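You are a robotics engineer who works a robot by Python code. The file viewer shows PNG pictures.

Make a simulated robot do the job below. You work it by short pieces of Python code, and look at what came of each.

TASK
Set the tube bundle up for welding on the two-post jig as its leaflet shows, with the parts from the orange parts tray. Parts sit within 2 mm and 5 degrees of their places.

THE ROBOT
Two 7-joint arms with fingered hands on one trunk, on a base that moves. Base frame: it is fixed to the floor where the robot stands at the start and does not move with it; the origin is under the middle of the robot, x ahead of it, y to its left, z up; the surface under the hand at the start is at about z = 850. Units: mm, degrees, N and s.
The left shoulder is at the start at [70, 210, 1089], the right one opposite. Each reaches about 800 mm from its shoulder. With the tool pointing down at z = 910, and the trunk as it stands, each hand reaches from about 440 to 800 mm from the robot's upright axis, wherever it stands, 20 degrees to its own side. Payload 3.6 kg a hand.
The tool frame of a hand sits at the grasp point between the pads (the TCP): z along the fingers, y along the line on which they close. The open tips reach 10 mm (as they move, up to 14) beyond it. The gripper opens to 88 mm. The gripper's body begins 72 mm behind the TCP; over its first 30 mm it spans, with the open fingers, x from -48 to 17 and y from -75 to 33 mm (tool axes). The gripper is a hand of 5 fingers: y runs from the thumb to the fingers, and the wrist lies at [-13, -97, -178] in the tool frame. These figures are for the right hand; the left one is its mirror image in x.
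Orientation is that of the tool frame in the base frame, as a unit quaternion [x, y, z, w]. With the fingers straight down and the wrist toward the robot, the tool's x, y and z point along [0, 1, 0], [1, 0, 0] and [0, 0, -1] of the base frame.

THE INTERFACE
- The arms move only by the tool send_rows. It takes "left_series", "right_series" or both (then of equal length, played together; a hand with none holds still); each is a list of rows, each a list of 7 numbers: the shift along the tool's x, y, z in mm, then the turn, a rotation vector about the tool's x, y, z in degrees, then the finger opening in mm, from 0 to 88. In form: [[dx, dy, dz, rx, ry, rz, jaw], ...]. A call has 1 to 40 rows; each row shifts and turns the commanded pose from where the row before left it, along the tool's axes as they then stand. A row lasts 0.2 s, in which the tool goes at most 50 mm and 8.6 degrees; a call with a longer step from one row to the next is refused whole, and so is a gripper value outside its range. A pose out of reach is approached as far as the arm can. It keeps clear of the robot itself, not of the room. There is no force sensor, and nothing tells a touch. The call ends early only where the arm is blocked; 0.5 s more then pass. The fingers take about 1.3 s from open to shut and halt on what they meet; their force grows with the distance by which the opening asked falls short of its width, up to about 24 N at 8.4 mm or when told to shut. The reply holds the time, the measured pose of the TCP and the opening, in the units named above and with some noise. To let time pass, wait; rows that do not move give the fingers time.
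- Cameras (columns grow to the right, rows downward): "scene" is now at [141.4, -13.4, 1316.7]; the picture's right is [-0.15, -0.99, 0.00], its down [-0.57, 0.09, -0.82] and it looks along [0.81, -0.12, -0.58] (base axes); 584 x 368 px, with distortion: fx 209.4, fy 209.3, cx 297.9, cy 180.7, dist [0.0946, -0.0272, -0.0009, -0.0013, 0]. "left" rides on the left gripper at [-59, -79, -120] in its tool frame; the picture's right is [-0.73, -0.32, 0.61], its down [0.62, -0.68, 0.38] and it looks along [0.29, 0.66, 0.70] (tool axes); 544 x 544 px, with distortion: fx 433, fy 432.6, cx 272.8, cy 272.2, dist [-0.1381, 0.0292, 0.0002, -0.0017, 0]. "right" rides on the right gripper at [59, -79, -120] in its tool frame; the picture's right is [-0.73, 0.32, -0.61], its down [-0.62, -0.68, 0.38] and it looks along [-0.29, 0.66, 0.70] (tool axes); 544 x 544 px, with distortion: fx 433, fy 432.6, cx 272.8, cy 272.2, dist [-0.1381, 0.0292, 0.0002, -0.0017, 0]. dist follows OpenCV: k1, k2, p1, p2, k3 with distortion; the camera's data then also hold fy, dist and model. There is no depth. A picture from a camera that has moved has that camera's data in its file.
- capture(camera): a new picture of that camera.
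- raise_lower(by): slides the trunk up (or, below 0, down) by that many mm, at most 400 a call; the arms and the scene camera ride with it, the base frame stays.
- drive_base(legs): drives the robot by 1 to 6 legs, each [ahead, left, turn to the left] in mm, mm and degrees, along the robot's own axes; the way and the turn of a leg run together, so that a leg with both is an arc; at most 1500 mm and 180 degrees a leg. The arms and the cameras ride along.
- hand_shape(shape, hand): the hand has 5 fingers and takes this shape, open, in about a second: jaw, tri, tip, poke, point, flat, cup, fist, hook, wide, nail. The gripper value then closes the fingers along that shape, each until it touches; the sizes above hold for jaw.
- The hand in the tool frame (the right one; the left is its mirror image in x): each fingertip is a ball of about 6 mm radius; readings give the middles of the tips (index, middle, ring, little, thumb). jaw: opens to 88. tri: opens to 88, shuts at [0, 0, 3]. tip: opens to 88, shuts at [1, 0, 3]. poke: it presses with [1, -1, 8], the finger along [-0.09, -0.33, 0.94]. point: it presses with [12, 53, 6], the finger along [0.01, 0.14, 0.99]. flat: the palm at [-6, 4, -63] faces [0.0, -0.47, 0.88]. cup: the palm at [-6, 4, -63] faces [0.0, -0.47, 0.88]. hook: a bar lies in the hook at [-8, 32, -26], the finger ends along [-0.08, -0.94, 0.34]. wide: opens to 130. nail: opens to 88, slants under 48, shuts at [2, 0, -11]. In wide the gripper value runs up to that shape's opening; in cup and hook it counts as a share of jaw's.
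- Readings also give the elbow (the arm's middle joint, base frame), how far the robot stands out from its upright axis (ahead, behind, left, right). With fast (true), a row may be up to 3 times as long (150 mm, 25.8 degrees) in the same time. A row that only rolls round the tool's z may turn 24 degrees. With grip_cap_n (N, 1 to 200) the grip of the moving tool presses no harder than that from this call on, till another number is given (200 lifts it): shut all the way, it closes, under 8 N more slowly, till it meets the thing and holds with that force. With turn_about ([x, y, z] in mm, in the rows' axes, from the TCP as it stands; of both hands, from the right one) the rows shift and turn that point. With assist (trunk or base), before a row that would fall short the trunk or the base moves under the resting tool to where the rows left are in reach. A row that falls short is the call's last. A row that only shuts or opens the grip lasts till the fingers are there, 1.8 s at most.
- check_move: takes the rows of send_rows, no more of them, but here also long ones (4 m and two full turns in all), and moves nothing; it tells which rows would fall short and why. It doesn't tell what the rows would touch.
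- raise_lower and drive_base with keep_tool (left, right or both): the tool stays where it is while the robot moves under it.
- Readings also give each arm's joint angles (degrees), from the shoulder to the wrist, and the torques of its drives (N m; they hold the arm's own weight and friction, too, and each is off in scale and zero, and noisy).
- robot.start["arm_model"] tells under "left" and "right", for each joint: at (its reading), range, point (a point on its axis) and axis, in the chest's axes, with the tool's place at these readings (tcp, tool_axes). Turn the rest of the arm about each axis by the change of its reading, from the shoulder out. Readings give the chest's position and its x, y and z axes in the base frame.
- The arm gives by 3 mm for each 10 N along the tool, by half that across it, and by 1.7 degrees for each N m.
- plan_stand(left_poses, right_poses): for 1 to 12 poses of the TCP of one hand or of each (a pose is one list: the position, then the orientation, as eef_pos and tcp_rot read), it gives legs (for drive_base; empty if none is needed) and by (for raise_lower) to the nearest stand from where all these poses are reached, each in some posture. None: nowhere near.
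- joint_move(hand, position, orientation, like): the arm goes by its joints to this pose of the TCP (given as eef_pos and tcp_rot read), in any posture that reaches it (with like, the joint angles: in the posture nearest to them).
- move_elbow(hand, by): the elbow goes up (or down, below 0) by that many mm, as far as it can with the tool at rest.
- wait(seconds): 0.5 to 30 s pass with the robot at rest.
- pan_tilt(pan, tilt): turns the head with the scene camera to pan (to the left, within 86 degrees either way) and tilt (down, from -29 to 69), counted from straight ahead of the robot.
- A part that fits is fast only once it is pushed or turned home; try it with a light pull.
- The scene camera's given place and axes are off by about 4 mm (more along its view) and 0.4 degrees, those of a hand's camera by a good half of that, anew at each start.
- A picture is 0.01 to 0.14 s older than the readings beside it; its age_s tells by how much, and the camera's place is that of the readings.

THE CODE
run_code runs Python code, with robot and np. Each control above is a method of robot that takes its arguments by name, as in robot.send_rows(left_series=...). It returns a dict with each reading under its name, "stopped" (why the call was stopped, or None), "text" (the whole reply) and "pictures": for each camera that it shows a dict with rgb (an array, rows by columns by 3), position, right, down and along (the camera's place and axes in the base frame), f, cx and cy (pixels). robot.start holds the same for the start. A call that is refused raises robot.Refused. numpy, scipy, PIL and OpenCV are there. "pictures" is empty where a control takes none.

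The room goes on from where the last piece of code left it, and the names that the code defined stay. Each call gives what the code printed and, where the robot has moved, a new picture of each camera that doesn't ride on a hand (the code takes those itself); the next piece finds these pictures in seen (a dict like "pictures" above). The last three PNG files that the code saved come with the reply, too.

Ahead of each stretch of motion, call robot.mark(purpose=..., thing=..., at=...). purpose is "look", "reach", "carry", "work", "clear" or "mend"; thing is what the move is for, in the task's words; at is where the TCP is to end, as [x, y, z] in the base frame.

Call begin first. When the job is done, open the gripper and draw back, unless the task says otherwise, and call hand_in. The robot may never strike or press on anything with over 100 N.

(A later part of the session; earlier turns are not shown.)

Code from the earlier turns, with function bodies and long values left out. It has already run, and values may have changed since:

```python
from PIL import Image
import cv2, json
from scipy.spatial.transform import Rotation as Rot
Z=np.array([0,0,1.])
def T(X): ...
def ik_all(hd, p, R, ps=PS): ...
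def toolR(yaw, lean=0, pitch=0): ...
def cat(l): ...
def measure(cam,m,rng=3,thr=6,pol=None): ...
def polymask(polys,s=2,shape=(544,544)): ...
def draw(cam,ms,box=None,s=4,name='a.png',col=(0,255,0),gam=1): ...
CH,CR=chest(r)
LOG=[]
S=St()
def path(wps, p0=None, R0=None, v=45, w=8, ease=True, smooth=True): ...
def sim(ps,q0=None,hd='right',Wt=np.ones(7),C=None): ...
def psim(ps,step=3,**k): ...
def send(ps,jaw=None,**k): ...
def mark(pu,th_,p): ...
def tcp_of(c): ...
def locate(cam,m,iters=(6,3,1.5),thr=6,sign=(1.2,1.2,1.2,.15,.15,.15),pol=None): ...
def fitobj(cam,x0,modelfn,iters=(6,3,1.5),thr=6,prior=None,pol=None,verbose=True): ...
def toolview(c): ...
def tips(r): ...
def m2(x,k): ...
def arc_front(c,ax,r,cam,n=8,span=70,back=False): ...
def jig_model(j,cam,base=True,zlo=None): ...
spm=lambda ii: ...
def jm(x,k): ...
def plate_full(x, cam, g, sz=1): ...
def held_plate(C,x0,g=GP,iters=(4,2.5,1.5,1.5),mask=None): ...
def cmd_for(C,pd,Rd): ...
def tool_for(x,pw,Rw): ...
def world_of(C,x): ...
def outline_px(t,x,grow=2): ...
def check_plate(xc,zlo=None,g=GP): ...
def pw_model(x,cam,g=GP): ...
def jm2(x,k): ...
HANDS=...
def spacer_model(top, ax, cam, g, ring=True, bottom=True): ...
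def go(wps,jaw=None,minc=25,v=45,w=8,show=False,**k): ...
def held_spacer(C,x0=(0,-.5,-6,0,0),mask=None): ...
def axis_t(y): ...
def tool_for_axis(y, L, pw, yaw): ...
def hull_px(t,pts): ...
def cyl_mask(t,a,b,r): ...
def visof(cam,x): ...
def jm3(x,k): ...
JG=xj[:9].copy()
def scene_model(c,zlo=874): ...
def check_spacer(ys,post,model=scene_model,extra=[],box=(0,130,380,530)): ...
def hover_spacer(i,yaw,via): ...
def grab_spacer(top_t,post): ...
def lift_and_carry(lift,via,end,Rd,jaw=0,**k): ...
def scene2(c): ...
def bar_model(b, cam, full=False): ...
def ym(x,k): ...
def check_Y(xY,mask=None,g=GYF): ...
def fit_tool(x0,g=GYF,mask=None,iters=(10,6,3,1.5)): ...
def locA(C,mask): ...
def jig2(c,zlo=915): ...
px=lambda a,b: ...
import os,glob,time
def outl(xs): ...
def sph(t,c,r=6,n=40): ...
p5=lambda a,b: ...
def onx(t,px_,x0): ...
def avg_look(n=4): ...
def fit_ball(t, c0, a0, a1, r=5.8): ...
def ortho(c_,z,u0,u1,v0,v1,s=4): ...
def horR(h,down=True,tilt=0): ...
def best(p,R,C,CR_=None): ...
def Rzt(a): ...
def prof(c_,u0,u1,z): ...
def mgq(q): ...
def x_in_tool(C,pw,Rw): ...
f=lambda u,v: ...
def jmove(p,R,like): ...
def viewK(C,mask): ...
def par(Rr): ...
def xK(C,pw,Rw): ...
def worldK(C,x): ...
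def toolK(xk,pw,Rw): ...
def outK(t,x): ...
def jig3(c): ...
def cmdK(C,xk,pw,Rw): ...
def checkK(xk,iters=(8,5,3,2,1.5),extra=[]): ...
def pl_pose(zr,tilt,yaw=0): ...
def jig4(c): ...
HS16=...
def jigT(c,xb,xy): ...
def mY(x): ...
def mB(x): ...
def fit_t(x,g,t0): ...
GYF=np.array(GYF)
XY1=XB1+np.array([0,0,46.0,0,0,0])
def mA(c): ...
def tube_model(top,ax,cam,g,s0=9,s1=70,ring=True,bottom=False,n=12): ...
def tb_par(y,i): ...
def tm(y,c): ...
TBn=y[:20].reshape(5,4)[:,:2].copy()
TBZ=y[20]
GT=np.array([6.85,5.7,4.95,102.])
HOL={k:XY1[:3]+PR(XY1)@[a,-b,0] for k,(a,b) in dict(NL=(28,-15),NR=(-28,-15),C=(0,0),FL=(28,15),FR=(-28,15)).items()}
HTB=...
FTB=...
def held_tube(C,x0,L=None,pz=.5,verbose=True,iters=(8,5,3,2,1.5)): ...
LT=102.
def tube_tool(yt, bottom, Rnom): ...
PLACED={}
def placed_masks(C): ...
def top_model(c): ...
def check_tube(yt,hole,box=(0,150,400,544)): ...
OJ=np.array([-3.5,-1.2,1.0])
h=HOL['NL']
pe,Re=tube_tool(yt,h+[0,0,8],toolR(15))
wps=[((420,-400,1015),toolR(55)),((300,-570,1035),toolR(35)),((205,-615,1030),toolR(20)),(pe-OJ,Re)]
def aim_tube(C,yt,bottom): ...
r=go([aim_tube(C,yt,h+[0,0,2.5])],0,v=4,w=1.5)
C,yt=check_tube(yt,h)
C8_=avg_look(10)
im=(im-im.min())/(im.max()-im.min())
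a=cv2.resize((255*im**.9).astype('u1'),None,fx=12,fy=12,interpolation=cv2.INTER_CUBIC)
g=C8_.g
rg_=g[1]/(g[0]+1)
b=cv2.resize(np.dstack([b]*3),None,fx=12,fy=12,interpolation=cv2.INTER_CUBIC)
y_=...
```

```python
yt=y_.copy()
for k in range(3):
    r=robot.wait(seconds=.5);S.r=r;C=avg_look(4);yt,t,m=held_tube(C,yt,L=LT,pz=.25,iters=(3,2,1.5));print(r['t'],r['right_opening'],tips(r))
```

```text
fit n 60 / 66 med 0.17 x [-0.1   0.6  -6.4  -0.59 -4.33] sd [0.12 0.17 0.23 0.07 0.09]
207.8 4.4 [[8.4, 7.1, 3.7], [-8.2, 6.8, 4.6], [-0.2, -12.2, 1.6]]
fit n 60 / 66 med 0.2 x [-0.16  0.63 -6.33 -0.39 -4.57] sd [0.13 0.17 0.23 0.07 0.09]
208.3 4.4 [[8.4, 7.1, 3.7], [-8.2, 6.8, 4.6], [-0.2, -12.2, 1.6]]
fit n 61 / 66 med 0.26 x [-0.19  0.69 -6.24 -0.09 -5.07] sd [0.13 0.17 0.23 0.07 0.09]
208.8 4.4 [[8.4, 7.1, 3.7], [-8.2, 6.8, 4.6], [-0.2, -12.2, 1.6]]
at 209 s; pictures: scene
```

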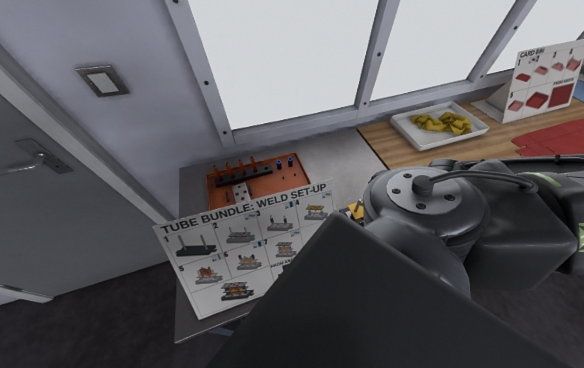

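```python
C,yt=check_tube(np.r_[yt[:3],-.6,-4.2],h)
yt[3:5]=[-.6,-4.2]
def shift_tube(C,yt,bottom):
    pv,Rv=tcp_of(C);return C.tp+(np.array(bottom)-(pv+Rv@(yt[:3]+LT*axis_t(yt)))),C.tR
w=shift_tube(C,yt,h+[0,0,3]);print(w[0]-S.p)
r=go([w],0,v=4);print(tips(r))
def check_tube(yt,hole,box=None,iters=(5,3,2,1.5)):
    C=avg_look();yt,t,m=held_tube(C,yt,L=LT,pz=.25,iters=iters)
    C.mask=polymask([HTB,FTB,cyl_mask(t,yt[:3],yt[:3]+LT*axis_t(yt),8.5)]+placed_masks(C))
    pv,Rv=locate(C,top_model,thr=4,iters=(8,5,3,2,1.5),sign=(2,2,2,.15,.15,.15))
    C.bot=pv+Rv@(yt[:3]+LT*axis_t(yt))-hole;C.top=pv+Rv@yt[:3]-hole;print('bottom',C.bot,'top',C.top)
    _=draw(C,[top_model(C),m[0]@Rv.T+pv],box or (90,290,310,460),6,'a.png',gam=.7);return C,yt
C,yt=check_tube(yt,h)
```

```text
fit n 61 / 66 med 0.26 x [-0.22  0.75 -6.16 -0.07 -5.11] sd [0.13 0.17 0.23 0.07 0.09]
locate n 330 med 0.19 d [-1.49 -1.24 -0.56 -0.02  0.02 -0.06] | tcp [ 144.51 -608.83 1013.59] off [-0.97  0.35 -0.37] [-0.24 -0.11 -0.03]
bottom [-7.27  2.15  1.17] top [ -0.53  -0.18 102.92]
[ 5.46 -1.66  1.95]
t 209.6 stop None tcp [ 150.61 -610.77 1015.  ] d [-0.33  0.07 -0.9 ] dR [-0.3 -0.   0. ] open 4.4
 q [72.3, 143.6, -124.0, 133.0, 40.7, -10.7, 36.1] elb [-141.34 -723.88 1391.9 ] cl [172. 101.] chest [-228.3 -291.  1337. ] tq [-7.7, 1.4, 2.94, 1.8, 0.02, 0.4, 0.06]
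["right joints allow a turn about the tool's z of: [0.0, -260.0]"]
[[8.4, 7.1, 3.7], [-8.2, 6.8, 4.6], [-0.2, -12.2, 1.6]]
fit n 61 / 66 med 0.11 x [-0.17  0.77 -6.22 -1.09 -3.66] sd [0.12 0.17 0.23 0.06 0.08]
locate n 336 med 0.18 d [-1.21 -0.95 -0.25 -0.03  0.04 -0.03] | tcp [ 150.38 -609.92 1015.38] off [-0.56  0.92 -0.52] [-0.21 -0.04 -0.03]
bottom [1.44 0.07 2.85] top [  5.36  -1.22 104.76]
at 210 s; pictures: scene, a.png
```

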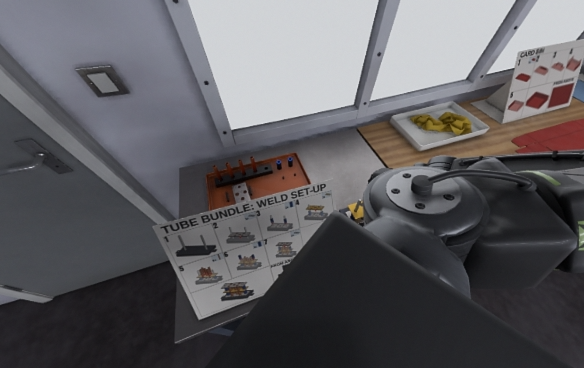

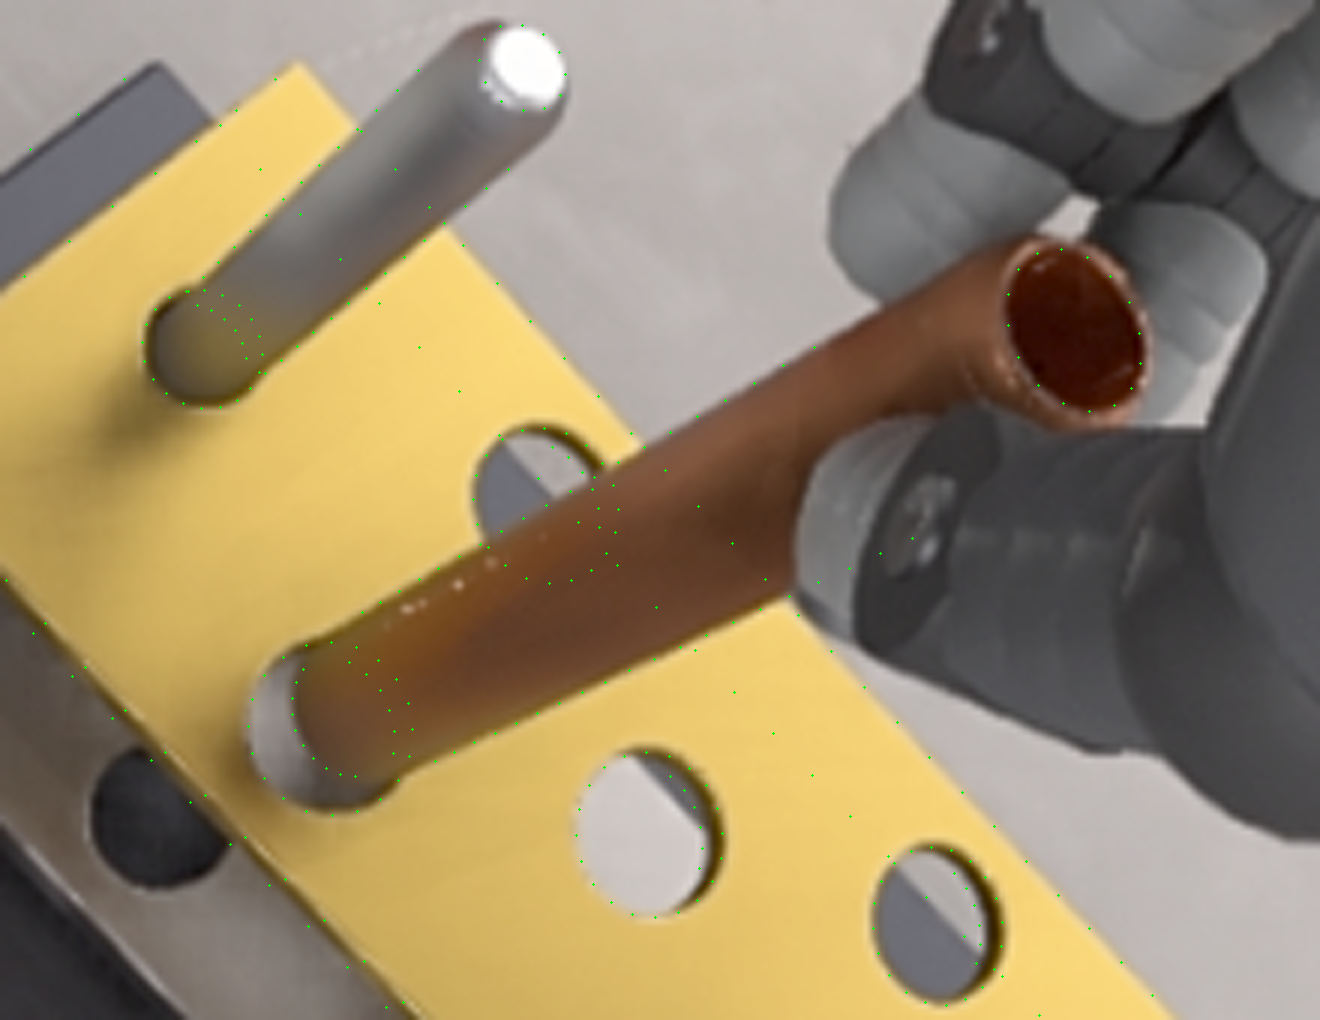

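```python
def feed(C,yt,h,depth=38):
    A=shift_tube(C,yt,h+[0,0,1.5]);B=shift_tube(C,yt,h+[0,0,-6]);D=aim_tube(C,yt,h+[0,0,-depth])
    ps=path([A],v=2.5,ease=False)+path([B],*A,v=3.8,ease=False)+path([D],*B,v=9,w=1.5)
    o=sim(ps);assert max(a[1] for a in o)<1.5,psim(ps)
    r=send(ps,0);print(len(ps),tips(r))
def check_in(yt,hole,box=None):
    # tube already through the baffle: use the part above it
    C=avg_look();t=toolview(C);t.mask=polymask([HTB])
    C.mask=polymask([HTB,FTB,cyl_mask(t,yt[:3],yt[:3]+LT*axis_t(yt),9.5)]+placed_masks(C))
    pv,Rv=locate(C,top_model,thr=4,iters=(8,5,3,2,1.5),sign=(2,2,2,.15,.15,.15))
    ht=Rv.T@(hole-pv);dl=np.linalg.norm(ht-yt[:3])
    def f(y): return tube_model(y[:3],ht+[y[3],y[4],0]-y[:3],t,GT,s0=16,s1=dl-3,n=16)
    y=fitobj(t,np.r_[yt[:3],0,0],f,iters=(6,3,2,1.5),thr=3,prior=lambda y:np.r_[(y[2]-yt[2])/.6,y[3:]/.35])
    ax=ht+[y[3],y[4],0]-y[:3];ax/=np.linalg.norm(ax);yt=np.r_[y[:3],np.degrees(np.arctan(ax[:2]/ax[2]))]
    C.bot=pv+Rv@(yt[:3]+LT*ax)-hole;C.top=pv+Rv@yt[:3]-hole;print('bottom',C.bot,'top',C.top,'yt',yt)
    _=draw(C,[top_model(C),f(y)[0]@Rv.T+pv],box or (60,260,330,480),5,'a.png',gam=.7);return C,yt
feed(C,yt,h)
C,yt=check_in(yt,h)
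```

```text
t 211.7 stop None tcp [ 146.44 -610.11  974.9 ] d [ 0.62 -0.42 -0.22] dR [-0.1 -0.1 -0.1] open 4.4
 q [84.7, 145.8, -134.8, 128.9, 33.0, -12.1, 33.3] elb [-164.31 -722.36 1337.6 ] cl [163.  98.] chest [-228.52 -290.95 1337.  ] tq [-7.58, 0.31, 2.46, 2.7, -0.04, 0.38, 0.01]
["right joints allow a turn about the tool's z of: [0.0, -280.0]"]
8 [[8.4, 7.1, 3.7], [-8.2, 6.8, 4.6], [-0.2, -12.2, 1.6]]
locate n 309 med 0.23 d [-0.86 -0.13  0.39  0.03 -0.01 -0.12] | tcp [ 145.51 -609.04  974.66] off [-0.31  0.65 -0.46] [-0.12 -0.22  0.01]
fit n 42 / 48 med 0.08 x [-0.06  0.6  -6.47  0.1  -0.1 ] sd [0.21 0.31 0.45 0.17 0.26]
bottom [ -0.2    0.24 -37.69] top [ 0.02 -0.22 64.31] yt [-0.06  0.6  -6.47 -0.85 -3.91]
at 212 s; pictures: scene, a.png
```

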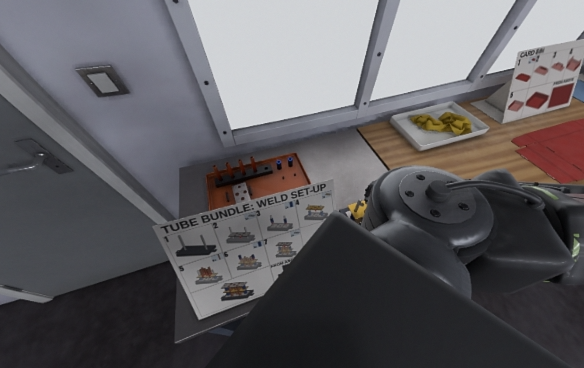

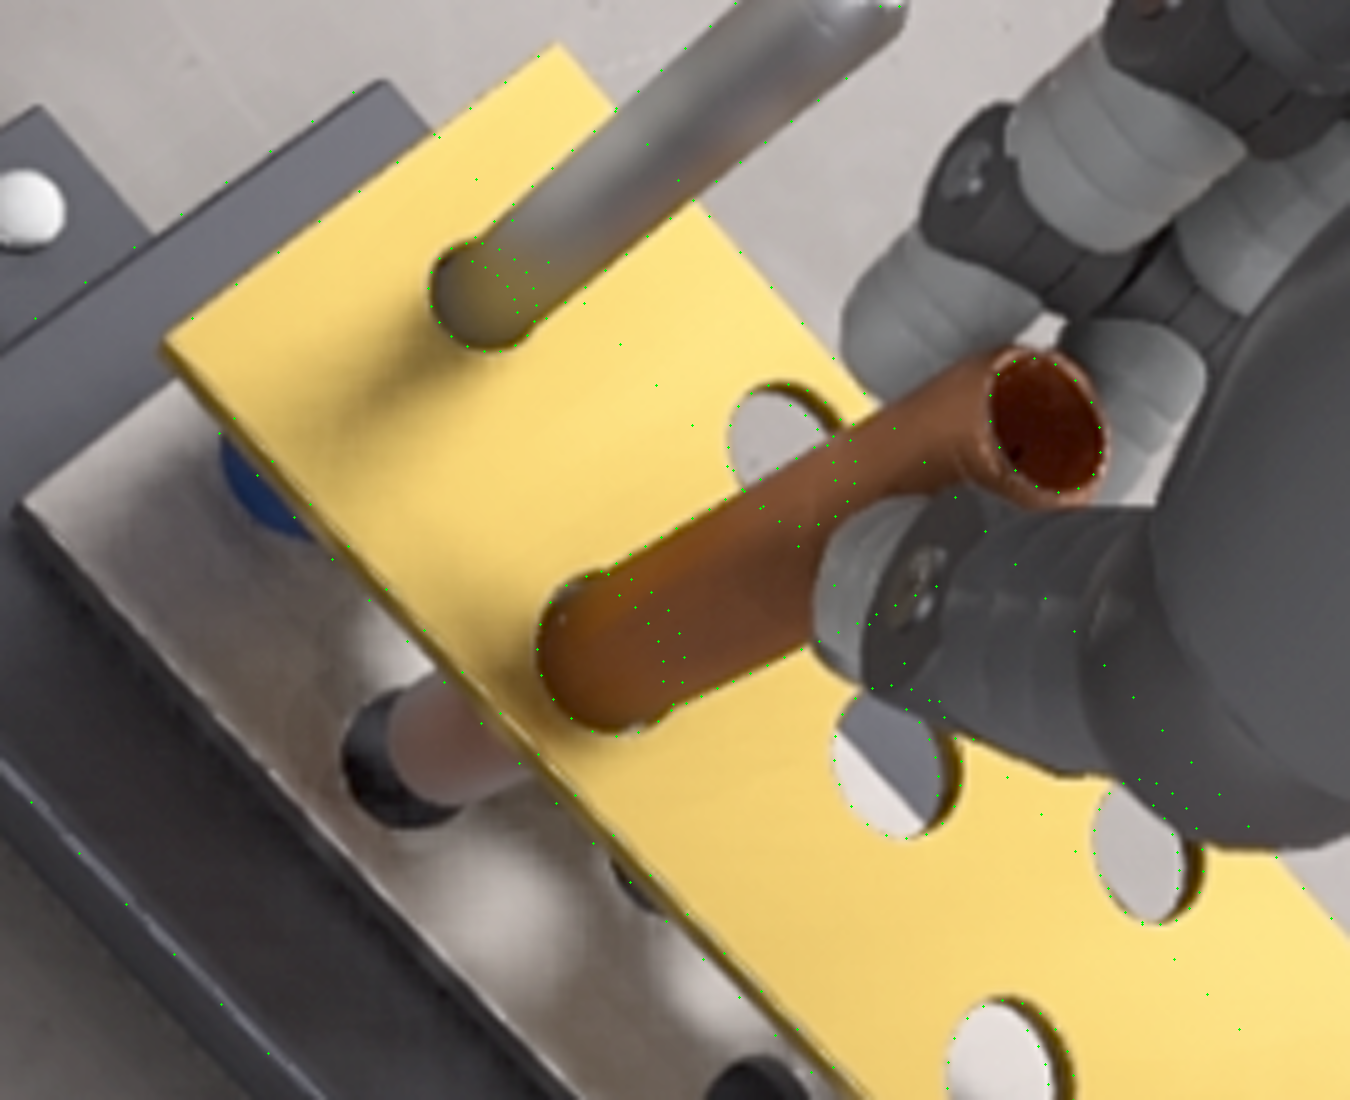

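```python
def seat(C,yt,h,depth=51.3):
    D=aim_tube(C,yt,h+[0,0,-depth]);r=go([D],0,v=4.5)
    C,yt=check_in(yt,h);return C,yt
C,yt=seat(C,yt,h)
assert C.top[2]<52
mark('clear','copper tube',S.p+[0,0,45])
r=send([(S.p,S.R)],15);print(tips(r))
r=go([(S.p+[0,0,20],None),(S.p+[6,0,45],None)],15,v=18)
PLACED['NL']=h
def check_placed(keys,box=(0,150,400,544)):
    C=avg_look();C.mask=polymask([HS16]+placed_masks(C));locate(C,top_model,thr=4,iters=(8,5,3,2,1.5),sign=(2,2,2,.15,.15,.15))
    C.mask=polymask([HS16]);ms=[]
    for k in keys:
        h=HOL[k];f=lambda y:tube_model(h+y,-y,C,GT,s0=7,s1=45,n=10)
        y=fitobj(C,[0,0,50],f,iters=(4,2.5,1.5),thr=3,prior=lambda y:y[:2]/.5,verbose=False);print(k,'top',y);ms.append(f(y))
    _=draw(C,[top_model(C)]+ms,box,3,'b.png',gam=.7);return C
C=check_placed(['NL'])
```

```text
t 213.3 stop None tcp [ 145.12 -610.44  961.5 ] d [-0.69 -0.93 -0.01] dR [ 0.  -0.  -0.1] open 3.9
 q [87.6, 145.6, -137.5, 127.1, 31.6, -12.2, 32.7] elb [-164.12 -719.51 1327.  ] cl [158.  97.] chest [-228.75 -290.75 1337.1 ] tq [-7.67, 0.17, 2.29, 2.61, -0.1, 0.31, 0.03]
["right joints allow a turn about the tool's z of: [0.0, -280.0]"]
locate n 272 med 0.21 d [-1.91 -0.3   0.55  0.02  0.05 -0.09] | tcp [ 144.89 -608.69  961.32] off [-0.92  0.82 -0.18] [ 0.12 -0.11  0.05]
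fit n 41 / 48 med 0.19 x [-0.26  0.16 -6.61  0.3  -0.04] sd [0.22 0.31 0.44 0.17 0.27]
bottom [  0.74   0.72 -50.91] top [-0.98 -0.17 51.07] yt [-0.26  0.16 -6.61 -0.87 -2.81]
t 215.0 stop None tcp [ 145.18 -610.36  961.2 ] d [-0.63 -0.85 -0.31] dR [ 0.  -0.  -0.1] open 14.6
 q [87.7, 145.7, -137.6, 127.1, 31.6, -12.3, 32.7] elb [-164.12 -719.51 1327.  ] cl [158.  97.] chest [-228.59 -290.88 1337.  ] tq [-7.89, -0.13, 2.79, 2.92, -0.04, 0.44, 0.02]
["right joints allow a turn about the tool's z of: [0.0, -280.0]"]
[[6.9, 13.2, 3.2], [-6.8, 13.1, 3.6], [0.5, -14.0, 2.6]]
t 216.4 stop None tcp [ 152.4  -610.97 1005.9 ] d [ 0.59 -1.47 -0.61] dR [ 0.1  0.1 -0.1] open 14.6
 q [77.8, 145.4, -127.7, 132.4, 36.5, -11.9, 35.3] elb [-157.22 -724.05 1373.8 ] cl [170.  99.] chest [-228.59 -290.88 1337.  ] tq [-7.17, 1.18, 2.93, 2.66, -0.04, 0.35, 0.1]
["right joints allow a turn about the tool's z of: [0.0, -270.0]"]
locate n 329 med 0.21 d [-1.77 -0.95 -0.58 -0.04  0.   -0.03] | tcp [ 151.54 -609.07 1006.13] off [-0.27  0.44 -0.38] [0.11 0.01 0.06]
NL top [ 0.14  0.86 51.88]
at 216 s; pictures: scene, a.png, b.png
```

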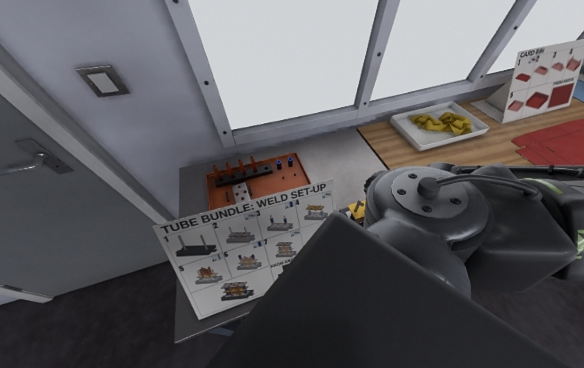

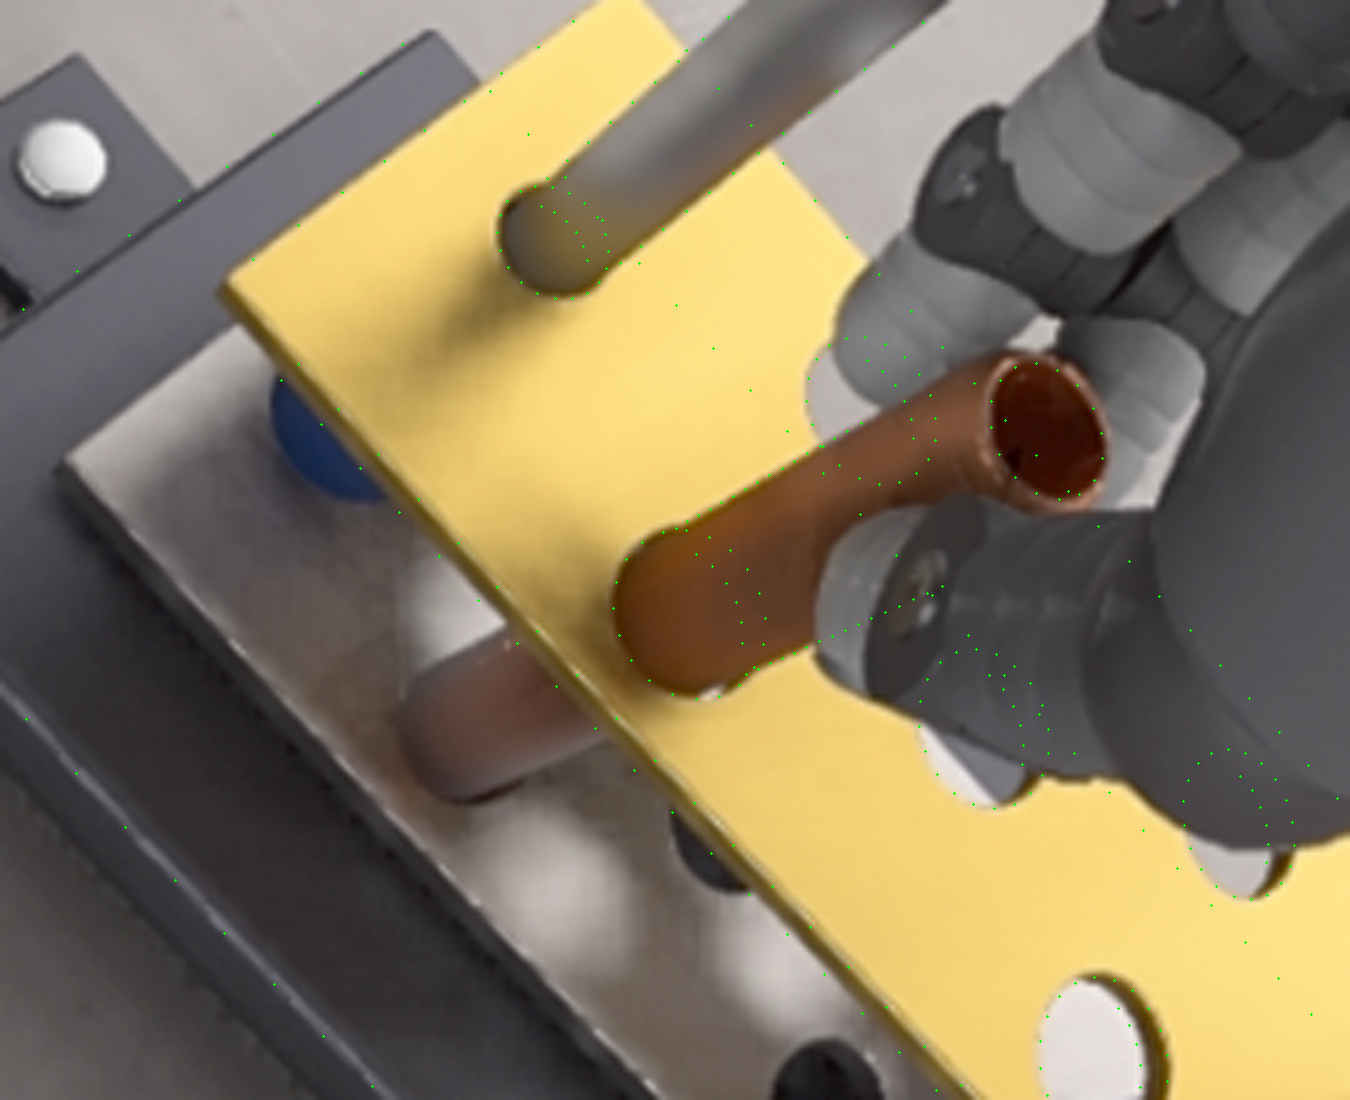

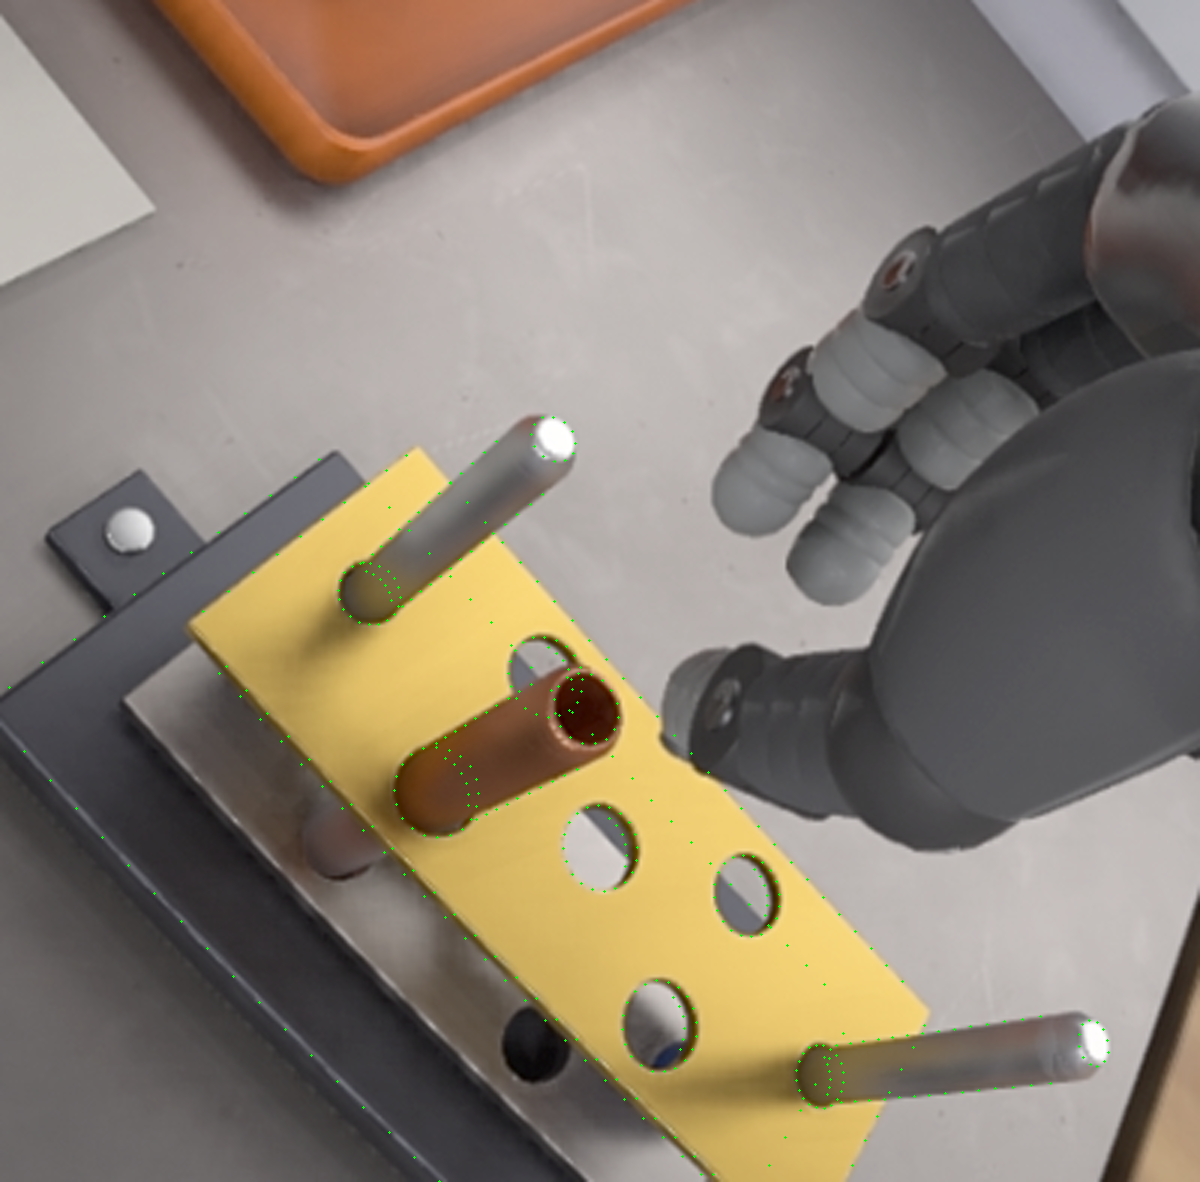

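```python
LT=103.;GT[3]=103.;OR_=np.array([-2.5,-.7,.5]);OJ=np.array([0,.3,0])
def pick_tube(i,first_via):
    top=np.r_[TBn[i],TBZ];mark('reach','copper tube',top+[0,0,-6.5])
    via=first_via+[((320,-545,1030),toolR(48))]+([((400,-400,1022),toolR(58))] if i<3 else [])+[(top+[-22,-28,38]-OR_,toolR(60)),(top+[0,0,20]-OR_,toolR(60))]
    r=go(via,26,v=48)
    C=avg_look();C.mask=polymask([HANDS]);pv,Rv=tcp_of(C)
    f=lambda y:tube_model(y[:3],[y[3]/100,y[4]/100,-1],C,GT,s1=62)
    ztop=pv[2]+(TBZ-(C.tp[2]+OR_[2]))
    y=fitobj(C,np.r_[top[:2],ztop,-2.5,-2],f,iters=(7,4,2,1.5),thr=4,prior=lambda y:[(y[2]-ztop)/.5,(y[3]+2.5)/2,(y[4]+2)/2])
    top_t=Rv.T@(y[:3]-pv);print('in tool',top_t);_=draw(C,[f(y)],(110,260,330,450),4,'c.png',gam=.7)
    assert np.abs(top_t-[0,0,20]).max()<4.5
    r=go([(S.p+S.R@(top_t-[0,.5,-6.5]),None)],23,v=14)
    r=send([(S.p,S.R)],0,grip_cap_n=6);print(tips(r))
    assert 2<r['right_opening']<12
def carry_tube(i,h,yaw,via_end,yt0=np.array([0,.3,-6.5,-.7,-2.])):
    mark('carry','copper tube',h+[0,0,45])
    p1=path([(S.p+[0,0,33],None)],v=11.01,ease=False);a=p1[-1][0]
    pe,Re=tube_tool(yt0,h+[0,0,7],toolR(yaw))
    wps=[(a+[-45,-25,22],toolR(58))]+([((385,-400,1025),toolR(55))] if i<3 else [])+[((305,-565,1035),toolR((55+yaw)/2))]+[(np.array(v_,float),toolR(yaw+3)) for v_ in via_end]+[(pe-OJ,Re)]
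    ps=p1+path(wps,*p1[-1],v=42)
    o=sim(ps);mc=np.min([x[2] for x in o],0);me=max(x[1] for x in o);print('clear',mc,'err',me,np.round(o[-1][0]))
    assert mc.min()>25 and me<2
    r=send(ps,0);print(tips(r))
    C=avg_look();best=None
    for a0 in([0,-2],[-3,-2],[3,-2],[0,-5],[0,1]):
        y_,t,m=held_tube(C,np.r_[yt0[:3],a0],L=LT,pz=.25,verbose=False);a_,n,ok=measure(t,m,1.5,3);e=((t.proj(m[0])-a_)*n).sum(1);sc=(ok&(np.abs(e)<.4)).sum()
        if best is None or sc>best[0]:best=(sc,y_)
    return check_tube(np.r_[best[1][:2],-6.5,best[1][3:]],h,iters=(3,2,1.5))
pick_tube(3,[((215,-612,1022),toolR(25))])
h=HOL['NR']
C,yt=carry_tube(3,h,35,[(205,-660,1030)])
```

```text
0 [ 175. -611. 1013.] [  73.  139. -122.  130.   40.  -11.   36.] err 0.0 cl [159.  97.] elb [-121. -732. 1386.]
3 [ 294. -570. 1029.] [ 11. 118. -70. 112.  45.  12.  47.] err 0.0 cl [137.  69.] elb [  80. -682. 1455.]
6 [ 379. -459. 1023.] [-34. 119. -20. 100.  35.  13.  65.] err 0.0 cl [132.  80.] elb [ 171. -612. 1437.]
9 [ 443. -335.  999.] [-66. 135.   7.  81.  40.  17.  73.] err 0.0 cl [167. 144.] elb [ 234. -501. 1402.]
11 [ 477. -289.  976.] [-66. 146.   2.  81.  66.  16.  56.] err 41.0 cl [173. 150.] elb [ 238. -449. 1414.]
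min clearance [130.  64.] max err 41.0
right hand would fall short: row 11, 12 (row 11: joint 1 at its end (1 is at the shoulder); short by 36.0 mm and 1.0 degrees; another posture of the arm reaches the last pose; with assist the robot looks for a place from which the rows are in reach)
Traceback (most recent call last):
  File "code142", line 29, in <module>
    pick_tube(3,[((215,-612,1022),toolR(25))])
    ~~~~~~~~~^^^^^^^^^^^^^^^^^^^^^^^^^^^^^^^^^
  File "code142", line 5, in pick_tube
    r=go(via,26,v=48)
  File "code55", line 9, in go
    tx=robot.check_move(right_series=rows_of(ps,S.jaw if js is None else js))['text'];print(tx.split('\n')[0]);assert tx.startswith('every row'),tx
                                                                                                                      ~~~~~~~~~~~~~^^^^^^^^^^^^^
AssertionError: right hand would fall short: row 11, 12 (row 11: joint 1 at its end (1 is at the shoulder); short by 36.0 mm and 1.0 degrees; another posture of the arm reaches the last pose; with assist the robot looks for a place from which the rows are in reach)
right fingertips at the last pose, as now bent (base frame): [[821.0, 27.0, 973.0], [835.0, 29.0, 972.0], [852.0, 12.0, 1023.0], [862.0, 13.0, 1028.0], [833.0, 1.0, 973.0]]
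at 216 s; pictures: scene
```

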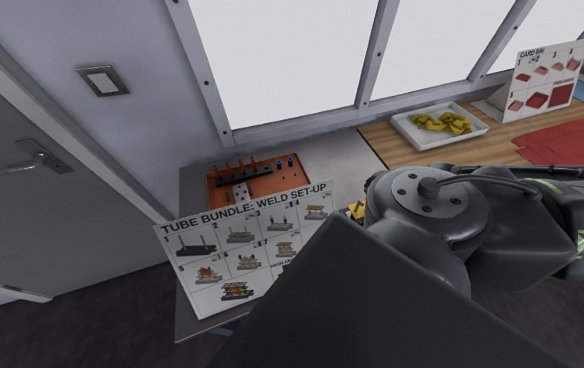

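```python
top=np.r_[TBn[3],TBZ]
def ret_path(top,y1,y2,z1,z2,v2,far=False):
    return [((215,-615,z1),toolR(y1)),((310,v2,z2),toolR(y2))]+([((400,-400,1015),toolR(58))] if far else [])+[(top+[-22,-28,38]-OR_,toolR(60)),(top+[0,0,20]-OR_,toolR(60))]
for y1,y2 in[(15,25),(15,40),(30,48),(45,58)]:
  for z1,z2 in[(1005,990),(1022,1030)]:
    for v2 in(-560,-600):
        o=sim(path(ret_path(top,y1,y2,z1,z2,v2),v=48));print(y1,y2,z1,z2,v2,'minq1',round(min(a[0][0] for a in o)),np.round(o[-1][0]),round(max(a[1] for a in o),1),np.round(np.min([a[2] for a in o],0)))
```

```text
15 25 1005 990 -560 minq1 67 [ 69.  56. -92.  65. 107. -33. -31.] 0.1 [89. 35.]
15 25 1005 990 -600 minq1 -66 [-66. 147.   1.  81.  69.  17.  55.] 40.8 [118.  66.]
15 25 1022 1030 -560 minq1 55 [ 61.  56. -78.  65.  98. -38. -29.] 0.1 [88. 44.]
15 25 1022 1030 -600 minq1 -66 [-66. 146.   2.  81.  67.  17.  56.] 40.9 [130.  71.]
15 40 1005 990 -560 minq1 -66 [-66. 146.   2.  81.  67.  17.  56.] 40.9 [107.  51.]
15 40 1005 990 -600 minq1 -66 [-66. 146.   3.  81.  66.  16.  56.] 41.0 [126.  76.]
15 40 1022 1030 -560 minq1 -66 [-66. 147.   2.  81.  68.  17.  55.] 40.8 [122.  58.]
15 40 1022 1030 -600 minq1 -66 [-66. 145.   3.  81.  66.  16.  56.] 41.0 [139.  80.]
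30 48 1005 990 -560 minq1 -66 [-66. 145.   3.  81.  66.  16.  57.] 41.0 [117.  60.]
30 48 1005 990 -600 minq1 -66 [-66. 146.   2.  81.  66.  16.  56.] 41.0 [132.  85.]
30 48 1022 1030 -560 minq1 -66 [-66. 146.   2.  81.  68.  17.  56.] 40.9 [131.  66.]
30 48 1022 1030 -600 minq1 -66 [-66. 146.   2.  81.  67.  16.  56.] 40.9 [144.  88.]
45 58 1005 990 -560 minq1 -66 [-66. 146.   2.  81.  67.  17.  56.] 40.9 [126.  71.]
45 58 1005 990 -600 minq1 -66 [-66. 145.   3.  81.  66.  16.  56.] 41.0 [136.  92.]
45 58 1022 1030 -560 minq1 -66 [-66. 147.   2.  81.  68.  17.  55.] 40.8 [141.  76.]
45 58 1022 1030 -600 minq1 -66 [-66. 146.   3.  81.  66.  16.  56.] 41.0 [150.  96.]
at 216 s; pictures: none, as the robot has not moved
```

```python
o=ik_all('right',CR.T@(S.p-CH),CR.T@S.R);Q,E,Wr,mg=o;q0=np.array(S.r['right_joint angles'])
idx=[i for i in range(len(Q)) if Q[i][2]<-90 and Q[i][0]>40 and Q[i][5]<0]
for i in idx:
    Ew=CR@E[i]+CH;res=[]
    for y2,v2 in[(40,-560),(48,-545)]:
        o2=sim(path(ret_path(top,22,y2,1022,1028,v2),v=48),q0=Q[i]);res.append((round(min(a[0][0] for a in o2)),np.round(np.min([a[2] for a in o2],0)).tolist()))
    print(np.round(Q[i]),np.round(Ew),round(mg[i]),res)
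for k,(p,R,r_) in enumerate(LOG):
    if 37<=k<=55:print(k,np.round(p),np.round(r_['right_joint angles']),np.round(T(r_['right_elbow'])))
```

```text
[  46.  129. -119.  133.  -60.  -23.  145.] [ -38. -720. 1448.] 11 [(29, [52.0, 57.0]), (40, [80.0, 56.0])]
[  52.  131. -122.  133.  -55.  -19.  138.] [ -59. -724. 1439.] 11 [(13, [31.0, 57.0]), (38, [65.0, 56.0])]
[  57.  134. -124.  133.  -47.  -16.  129.] [ -79. -727. 1429.] 11 [(-66, [122.0, 57.0]), (23, [44.0, 56.0])]
[  62.  136. -125.  133.  -35.  -12.  114.] [ -99. -729. 1417.] 11 [(-66, [122.0, 57.0]), (-66, [122.0, 56.0])]
[  67.  139. -126.  133.  -16.  -10.   93.] [-117. -729. 1404.] 8 [(-66, [122.0, 57.0]), (-66, [122.0, 56.0])]
[  72.  142. -127.  133.    8.  -10.   67.] [-135. -728. 1390.] 5 [(-66, [122.0, 57.0]), (-66, [122.0, 56.0])]
[  76.  144. -128.  133.   30.  -12.   43.] [-152. -725. 1375.] 3 [(-66, [122.0, 57.0]), (-66, [122.0, 56.0])]
37 [ 175. -637. 1003.] [  35.  126. -111.  129.  128.   25.  -29.] [  -1. -705. 1461.]
38 [ 422. -442.  919.] [  4.  67. -22.  81.  88. -36. -30.] [ 122. -648. 1209.]
39 [ 423. -443.  889.] [  5.  62. -23.  75.  88. -35. -36.] [ 121. -632. 1186.]
40 [ 423. -443.  889.] [  6.  62. -23.  75.  88. -35. -36.] [ 121. -632. 1186.]
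41 [ 418. -451.  939.] [ -0.  72. -20.  85.  90. -35. -29.] [ 121. -661. 1231.]
42 [ 167. -695. 1025.] [  74.  138. -117.  104.  145.  -42.  -92.] [-113. -730. 1383.]
43 [ 166. -697.  997.] [  79.  135. -122.   99.  145.  -42.  -94.] [-102. -735. 1363.]
44 [ 167. -697.  928.] [  93.  132. -135.   91.  142.  -41.  -98.] [ -89. -733. 1304.]
45 [ 167. -697.  928.] [  93.  132. -135.   91.  142.  -41.  -98.] [ -89. -733. 1304.]
46 [ 167. -697. 1004.] [  80.  137. -120.  100.  141.  -44.  -90.] [-113. -734. 1356.]
47 [ 421. -392.  916.] [  64.   71. -104.   78.  126.  -20.  -51.] [ 185. -610. 1276.]
48 [ 422. -392.  888.] [ 57.  68. -98.  72. 132. -19. -59.] [ 189. -598. 1257.]
49 [ 422. -392.  888.] [ 57.  68. -98.  72. 132. -19. -59.] [ 189. -598. 1257.]
50 [ 166. -575. 1026.] [  71.  134. -114.  123.  131.  -32.  -77.] [ -89. -732. 1387.]
51 [ 165. -579.  996.] [  76.  132. -122.  120.  131.  -30.  -82.] [ -85. -735. 1368.]
52 [ 165. -578.  928.] [  89.  126. -139.  111.  133.  -25.  -90.] [ -60. -737. 1322.]
53 [ 165. -578.  928.] [  89.  126. -139.  111.  133.  -25.  -89.] [ -60. -737. 1322.]
54 [ 165. -578. 1004.] [  75.  133. -120.  121.  131.  -30.  -81.] [ -84. -734. 1374.]
55 [ 375. -136.  904.] [  70.   36. -107.   62.  126.  -29.  -58.] [ 238. -436. 1241.]
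at 216 s; pictures: none, as the robot has not moved
```

```python
rng_=np.random.default_rng(0)
def mk_ret(a,top,far=False):
    return [((a[0],a[1],a[2]),toolR(a[3],a[4],a[5])),((a[6],a[7],a[8]),toolR(a[9],a[10],a[11]))]+([((400,-400,1015),toolR(58))] if far else [])+[(top+[-22,-28,38]-OR_,toolR(60)),(top+[0,0,20]-OR_,toolR(60))]
A0=np.array([225,-605,1018,22,0,0,335,-535,1015,42,0,0.]);SA=np.array([12,15,8,12,9,9,18,18,14,12,9,9.])
def score_ret(a,top,far):
    ps=path(mk_ret(a,top,far),v=48);o=sim(ps);mq=min(x[0][0] for x in o[1:] if x[0][1]>70);mc=np.min([x[2] for x in o],0)
    return min(mq,88)-max(0,55-mc[1])*2-max(0,80-mc[0])-max(x[1] for x in o)*5-1.2*(((a-A0)/SA)**2).sum()**.5*2,mq,mc,o[-1][0],len(ps)
def opt_ret(top,far=False,n=140):
    best=(score_ret(A0,top,far),A0)
    for k in range(n):
        a=(best[1] if k>30 else A0)+SA*rng_.normal(size=12)*(1 if k<=30 else .45);a[2]=max(a[2],1008)
        s=score_ret(a,top,far)
        if s[0]>best[0][0]:best=(s,a)
    print(best[0],np.round(best[1]));return mk_ret(best[1],top,far)
t0=time.time();wret=opt_ret(top);print(time.time()-t0);psim(path(wret,v=48),1)
```

```text
(np.float64(70.39671612137903), np.float64(87.69224752596205), array([106.25,  59.54]), array([  78.7 ,   54.91, -109.15,   65.32,  119.56,  -27.97,  -35.44]), 19) [ 219. -626. 1022.    2.   -6.   -9.  327. -515. 1061.   -2.   36.   -2.]
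14.94504427909851
0 [ 170. -617. 1011.] [  83.  146. -127.  133.   35.  -18.   37.] err 0.0 cl [159. 100.] elb [-165. -723. 1348.]
1 [ 204. -625. 1019.] [  93.  147. -126.  133.   28.  -29.   41.] err 0.0 cl [138.  77.] elb [-166. -721. 1307.]
2 [ 231. -625. 1026.] [  96.  144. -125.  131.   30.  -32.   45.] err 0.0 cl [129.  63.] elb [-149. -725. 1294.]
3 [ 253. -613. 1035.] [  93.  138. -121.  127.   42.  -29.   46.] err 0.0 cl [131.  60.] elb [-120. -734. 1309.]
4 [ 273. -592. 1044.] [  91.  133. -118.  124.   52.  -25.   47.] err 0.1 cl [129.  60.] elb [ -94. -739. 1318.]
5 [ 291. -567. 1053.] [  90.  129. -117.  122.   61.  -23.   47.] err 0.0 cl [125.  63.] elb [ -69. -741. 1323.]
6 [ 308. -541. 1059.] [  90.  124. -117.  120.   69.  -19.   47.] err 0.0 cl [118.  71.] elb [ -45. -741. 1324.]
7 [ 325. -518. 1061.] [  89.  119. -117.  116.   81.  -14.   44.] err 0.0 cl [112.  79.] elb [ -19. -739. 1325.]
8 [ 340. -497. 1061.] [  89.  114. -116.  114.   85.  -15.   37.] err 0.0 cl [108.  81.] elb [   9. -734. 1326.]
9 [ 354. -478. 1058.] [  89.  109. -116.  111.   88.  -16.   29.] err 0.0 cl [106.  84.] elb [  36. -726. 1325.]
10 [ 366. -459. 1054.] [  90.  104. -116.  109.   91.  -17.   22.] err 0.0 cl [108.  89.] elb [  62. -716. 1324.]
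11 [ 378. -439. 1048.] [  91.   98. -116.  106.   94.  -18.   15.] err 0.0 cl [111.  95.] elb [  87. -704. 1324.]
12 [ 390. -420. 1040.] [  91.   93. -117.  102.   97.  -19.    7.] err 0.0 cl [114. 101.] elb [ 113. -689. 1324.]
13 [ 402. -399. 1031.] [  91.   87. -118.   98.  100.  -20.   -0.] err 0.0 cl [118. 108.] elb [ 138. -669. 1324.]
14 [ 415. -377. 1022.] [  90.   81. -117.   94.  104.  -21.   -8.] err 0.0 cl [123. 118.] elb [ 163. -646. 1323.]
15 [ 430. -354. 1011.] [  88.   74. -116.   88.  108.  -23.  -17.] err 0.0 cl [128. 131.] elb [ 186. -618. 1320.]
16 [ 447. -329.  999.] [  85.   66. -114.   80.  112.  -26.  -26.] err 0.1 cl [131. 148.] elb [ 207. -585. 1313.]
17 [ 469. -299.  982.] [  80.   58. -111.   69.  118.  -27.  -33.] err 0.0 cl [127. 171.] elb [ 225. -544. 1296.]
18 [ 477. -289.  976.] [  79.   55. -109.   65.  120.  -28.  -35.] err 0.0 cl [123. 179.] elb [ 229. -530. 1289.]
min clearance [106.  60.] max err 0.1
at 216 s; pictures: none, as the robot has not moved
```

```python
def score_ret(a,top,far):
    ps=path(mk_ret(a,top,far),v=48);o=sim(ps);mq=min(x[0][0] for x in o[1:] if x[0][1]>70);mc=np.min([x[2] for x in o],0)
    return min(mq,80)-max(0,50-mc[1])*2-max(0,80-mc[0])-max(x[1] for x in o)*5-2.*(((a-A0)/SA)**2).sum()**.5-1.5*len(ps),mq,mc,o[-1][0],len(ps)
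def opt_ret(top,far=False,n=160,a0=None):
    best=(score_ret(A0,top,far),A0)
    if best[0][1]>74 and best[0][2][1]>48:print('nominal',best[0]);return mk_ret(A0,top,far)
    if a0 is not None:best=(score_ret(a0,top,far),a0)
    for k in range(n):
        a=best[1]+SA*rng_.normal(size=12)*.4*(rng_.random(12)<.6);a[2]=max(a[2],1008)
        s=score_ret(a,top,far)
        if s[0]>best[0][0]:best=(s,a)
    print(best[0],np.round(best[1]));return mk_ret(best[1],top,far)
wret=opt_ret(top,a0=np.array([222,-615,1018,8,0,-8,330,-530,1030,22,12,-2.]),n=220);psim(path(wret,v=48),1)
```

```text
(np.float64(53.01303140861373), np.float64(80.59603915000673), array([114.11,  50.81]), array([  73.65,   55.67, -100.2 ,   65.32,  112.42,  -30.77,  -32.65]), 13) [ 234. -629. 1015.    3.   -9.   -4.  346. -553. 1040.   26.    4.    3.]
0 [ 173. -619. 1008.] [  83.  145. -126.  132.   35.  -19.   37.] err 0.0 cl [155. 100.] elb [-156. -726. 1349.]
1 [ 216. -628. 1012.] [  93.  142. -125.  131.   31.  -34.   42.] err 0.0 cl [126.  66.] elb [-139. -730. 1309.]
2 [ 254. -626. 1018.] [  93.  133. -122.  126.   36.  -36.   42.] err 0.0 cl [115.  51.] elb [ -95. -739. 1312.]
3 [ 290. -607. 1028.] [  86.  124. -114.  120.   53.  -31.   33.] err 0.0 cl [121.  53.] elb [ -43. -741. 1336.]
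4 [ 323. -578. 1037.] [  81.  115. -108.  113.   72.  -30.   19.] err 0.0 cl [130.  64.] elb [   3. -735. 1345.]
5 [ 351. -546. 1040.] [  81.  108. -106.  107.   87.  -32.    5.] err 0.0 cl [141.  81.] elb [  42. -724. 1340.]
6 [ 375. -506. 1036.] [  82.  100. -106.  103.   89.  -31.    1.] err 0.0 cl [137.  88.] elb [  79. -708. 1333.]
7 [ 393. -463. 1030.] [  82.   93. -106.  100.   90.  -31.   -2.] err 0.0 cl [131.  99.] elb [ 113. -688. 1327.]
8 [ 409. -419. 1022.] [  82.   85. -106.   96.   92.  -30.   -5.] err 0.0 cl [127. 112.] elb [ 146. -663. 1321.]
9 [ 426. -376. 1012.] [  81.   77. -106.   90.   96.  -29.  -11.] err 0.0 cl [126. 126.] elb [ 175. -631. 1314.]
10 [ 445. -335. 1000.] [  79.   68. -104.   82.  103.  -29.  -21.] err 0.0 cl [126. 145.] elb [ 201. -594. 1302.]
11 [ 469. -299.  983.] [  75.   59. -101.   70.  111.  -30.  -30.] err 0.0 cl [118. 171.] elb [ 221. -550. 1284.]
12 [ 477. -289.  976.] [  74.   56. -100.   65.  112.  -31.  -33.] err 0.0 cl [114. 179.] elb [ 225. -535. 1277.]
min clearance [114.  51.] max err 0.0
at 216 s; pictures: none, as the robot has not moved
```

```python
def pick_tube(i,via):
    top=np.r_[TBn[i],TBZ];mark('reach','copper tube',top+[0,0,-6.5])
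    r=go(via,26,v=48)
    C=avg_look();C.mask=polymask([HANDS]);pv,Rv=tcp_of(C)
    f=lambda y:tube_model(y[:3],[y[3]/100,y[4]/100,-1],C,GT,s1=62)
    ztop=pv[2]+(TBZ-(r_z(r)+.4))
    y=fitobj(C,np.r_[top[:2],ztop,-2.5,-2],f,iters=(7,4,2,1.5),thr=4,prior=lambda y:[(y[2]-ztop)/.5,(y[3]+2.5)/2,(y[4]+2)/2])
    top_t=Rv.T@(y[:3]-pv);print('in tool',top_t);_=draw(C,[f(y)],(110,260,330,450),4,'c.png',gam=.7)
    assert np.abs(top_t-[0,0,20]).max()<4.5
    r=go([(S.p+S.R@(top_t-[0,.5,-6.5]),None)],23,v=14)
    r=send([(S.p,S.R)],0,grip_cap_n=6);print(tips(r))
    assert 2<r['right_opening']<12
r_z=lambda r:r['right_eef_pos'][2]
pick_tube(3,wret)
h=HOL['NR']
C,yt=carry_tube(3,h,50,[(205,-660,1030)])
```

```text
t 219.6 stop None tcp [ 476.99 -289.92  975.9 ] d [-0.02 -0.49  0.37] dR [-0.1 -0.1  0.3] open 24.4
 q [65.6, 57.2, -85.8, 67.4, 101.9, -35.4, -29.0] elb [ 218.43 -545.17 1256.9 ] cl [101. 178.] chest [-226.1  -290.11 1335.7 ] tq [13.87, 2.22, 3.53, 0.79, 0.12, 0.44, 0.11]
["right joints allow a turn about the tool's z of: [0.0, -40.0]"]
fit n 36 / 40 med 0.12 x [ 475.42 -291.21  956.29   -0.73   -0.34] sd [0.28 0.14 0.43 0.98 0.46]
in tool [-0.86 -1.45 20.35]
t 221.0 stop None tcp [ 478.57 -292.7   949.2 ] d [ 1.79 -1.15  0.52] dR [-0.1 -0.2  0.3] open 22.7
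 q [61.8, 54.9, -84.2, 63.1, 104.2, -33.5, -33.5] elb [ 218.49 -534.59 1246.6 ] cl [ 84. 183.] chest [-226.21 -288.84 1335.3 ] tq [13.93, 2.81, 3.45, 1.45, 0.17, 0.36, 0.1]
["right joints allow a turn about the tool's z of: [0.0, -30.0]"]
t 222.6 stop None tcp [ 478.5  -292.77  949.3 ] d [ 1.73 -1.23  0.62] dR [-0.1 -0.2  0.3] open 7.2
 q [61.8, 54.9, -84.2, 63.1, 104.2, -33.5, -33.5] elb [ 218.49 -534.59 1246.6 ] cl [ 84. 182.] chest [-226.35 -288.85 1335.3 ] tq [13.95, 2.74, 3.68, 1.06, 0.22, 0.36, 0.0]
["right joints allow a turn about the tool's z of: [0.0, -30.0]"]
[[6.2, 10.4, 4.5], [-7.6, 6.5, 2.4], [-0.5, -10.3, 1.9]]
clear [89.15 57.38] err 0.046679254292944464 [  81.  144. -118.  112.  132.  -41.  -83.]
t 226.9 stop None tcp [ 146.59 -665.44 1019.6 ] d [ 0.54 -0.17 -0.74] dR [0.1 0.  0.2] open 8.4
 q [82.2, 144.8, -118.0, 112.3, 131.2, -41.3, -82.7] elb [-156.89 -723.81 1353.2 ] cl [242. 131.] chest [-227.18 -291.69 1335.4 ] tq [-8.47, 0.79, 3.62, 1.08, 0.43, 0.11, 0.06]
["right joints allow a turn about the tool's z of: [80.0, -150.0]"]
[[8.1, 10.8, 2.7], [-7.6, 6.5, 2.4], [-0.5, -10.3, 1.9]]
fit n 63 / 66 med 0.14 x [ 1.04  2.92 -6.67  1.73 -3.89] sd [0.12 0.18 0.23 0.07 0.09]
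locate n 319 med 0.17 d [-1.11 -0.96  0.27 -0.06  0.06 -0.08] | tcp [ 145.4  -664.76 1019.86] off [-0.65  0.51 -0.48] [-0.02 -0.17  0.15]
bottom [-4.99  3.02  6.92] top [  0.22   2.88 109.79]
at 227 s; pictures: scene, c.png, a.png
```

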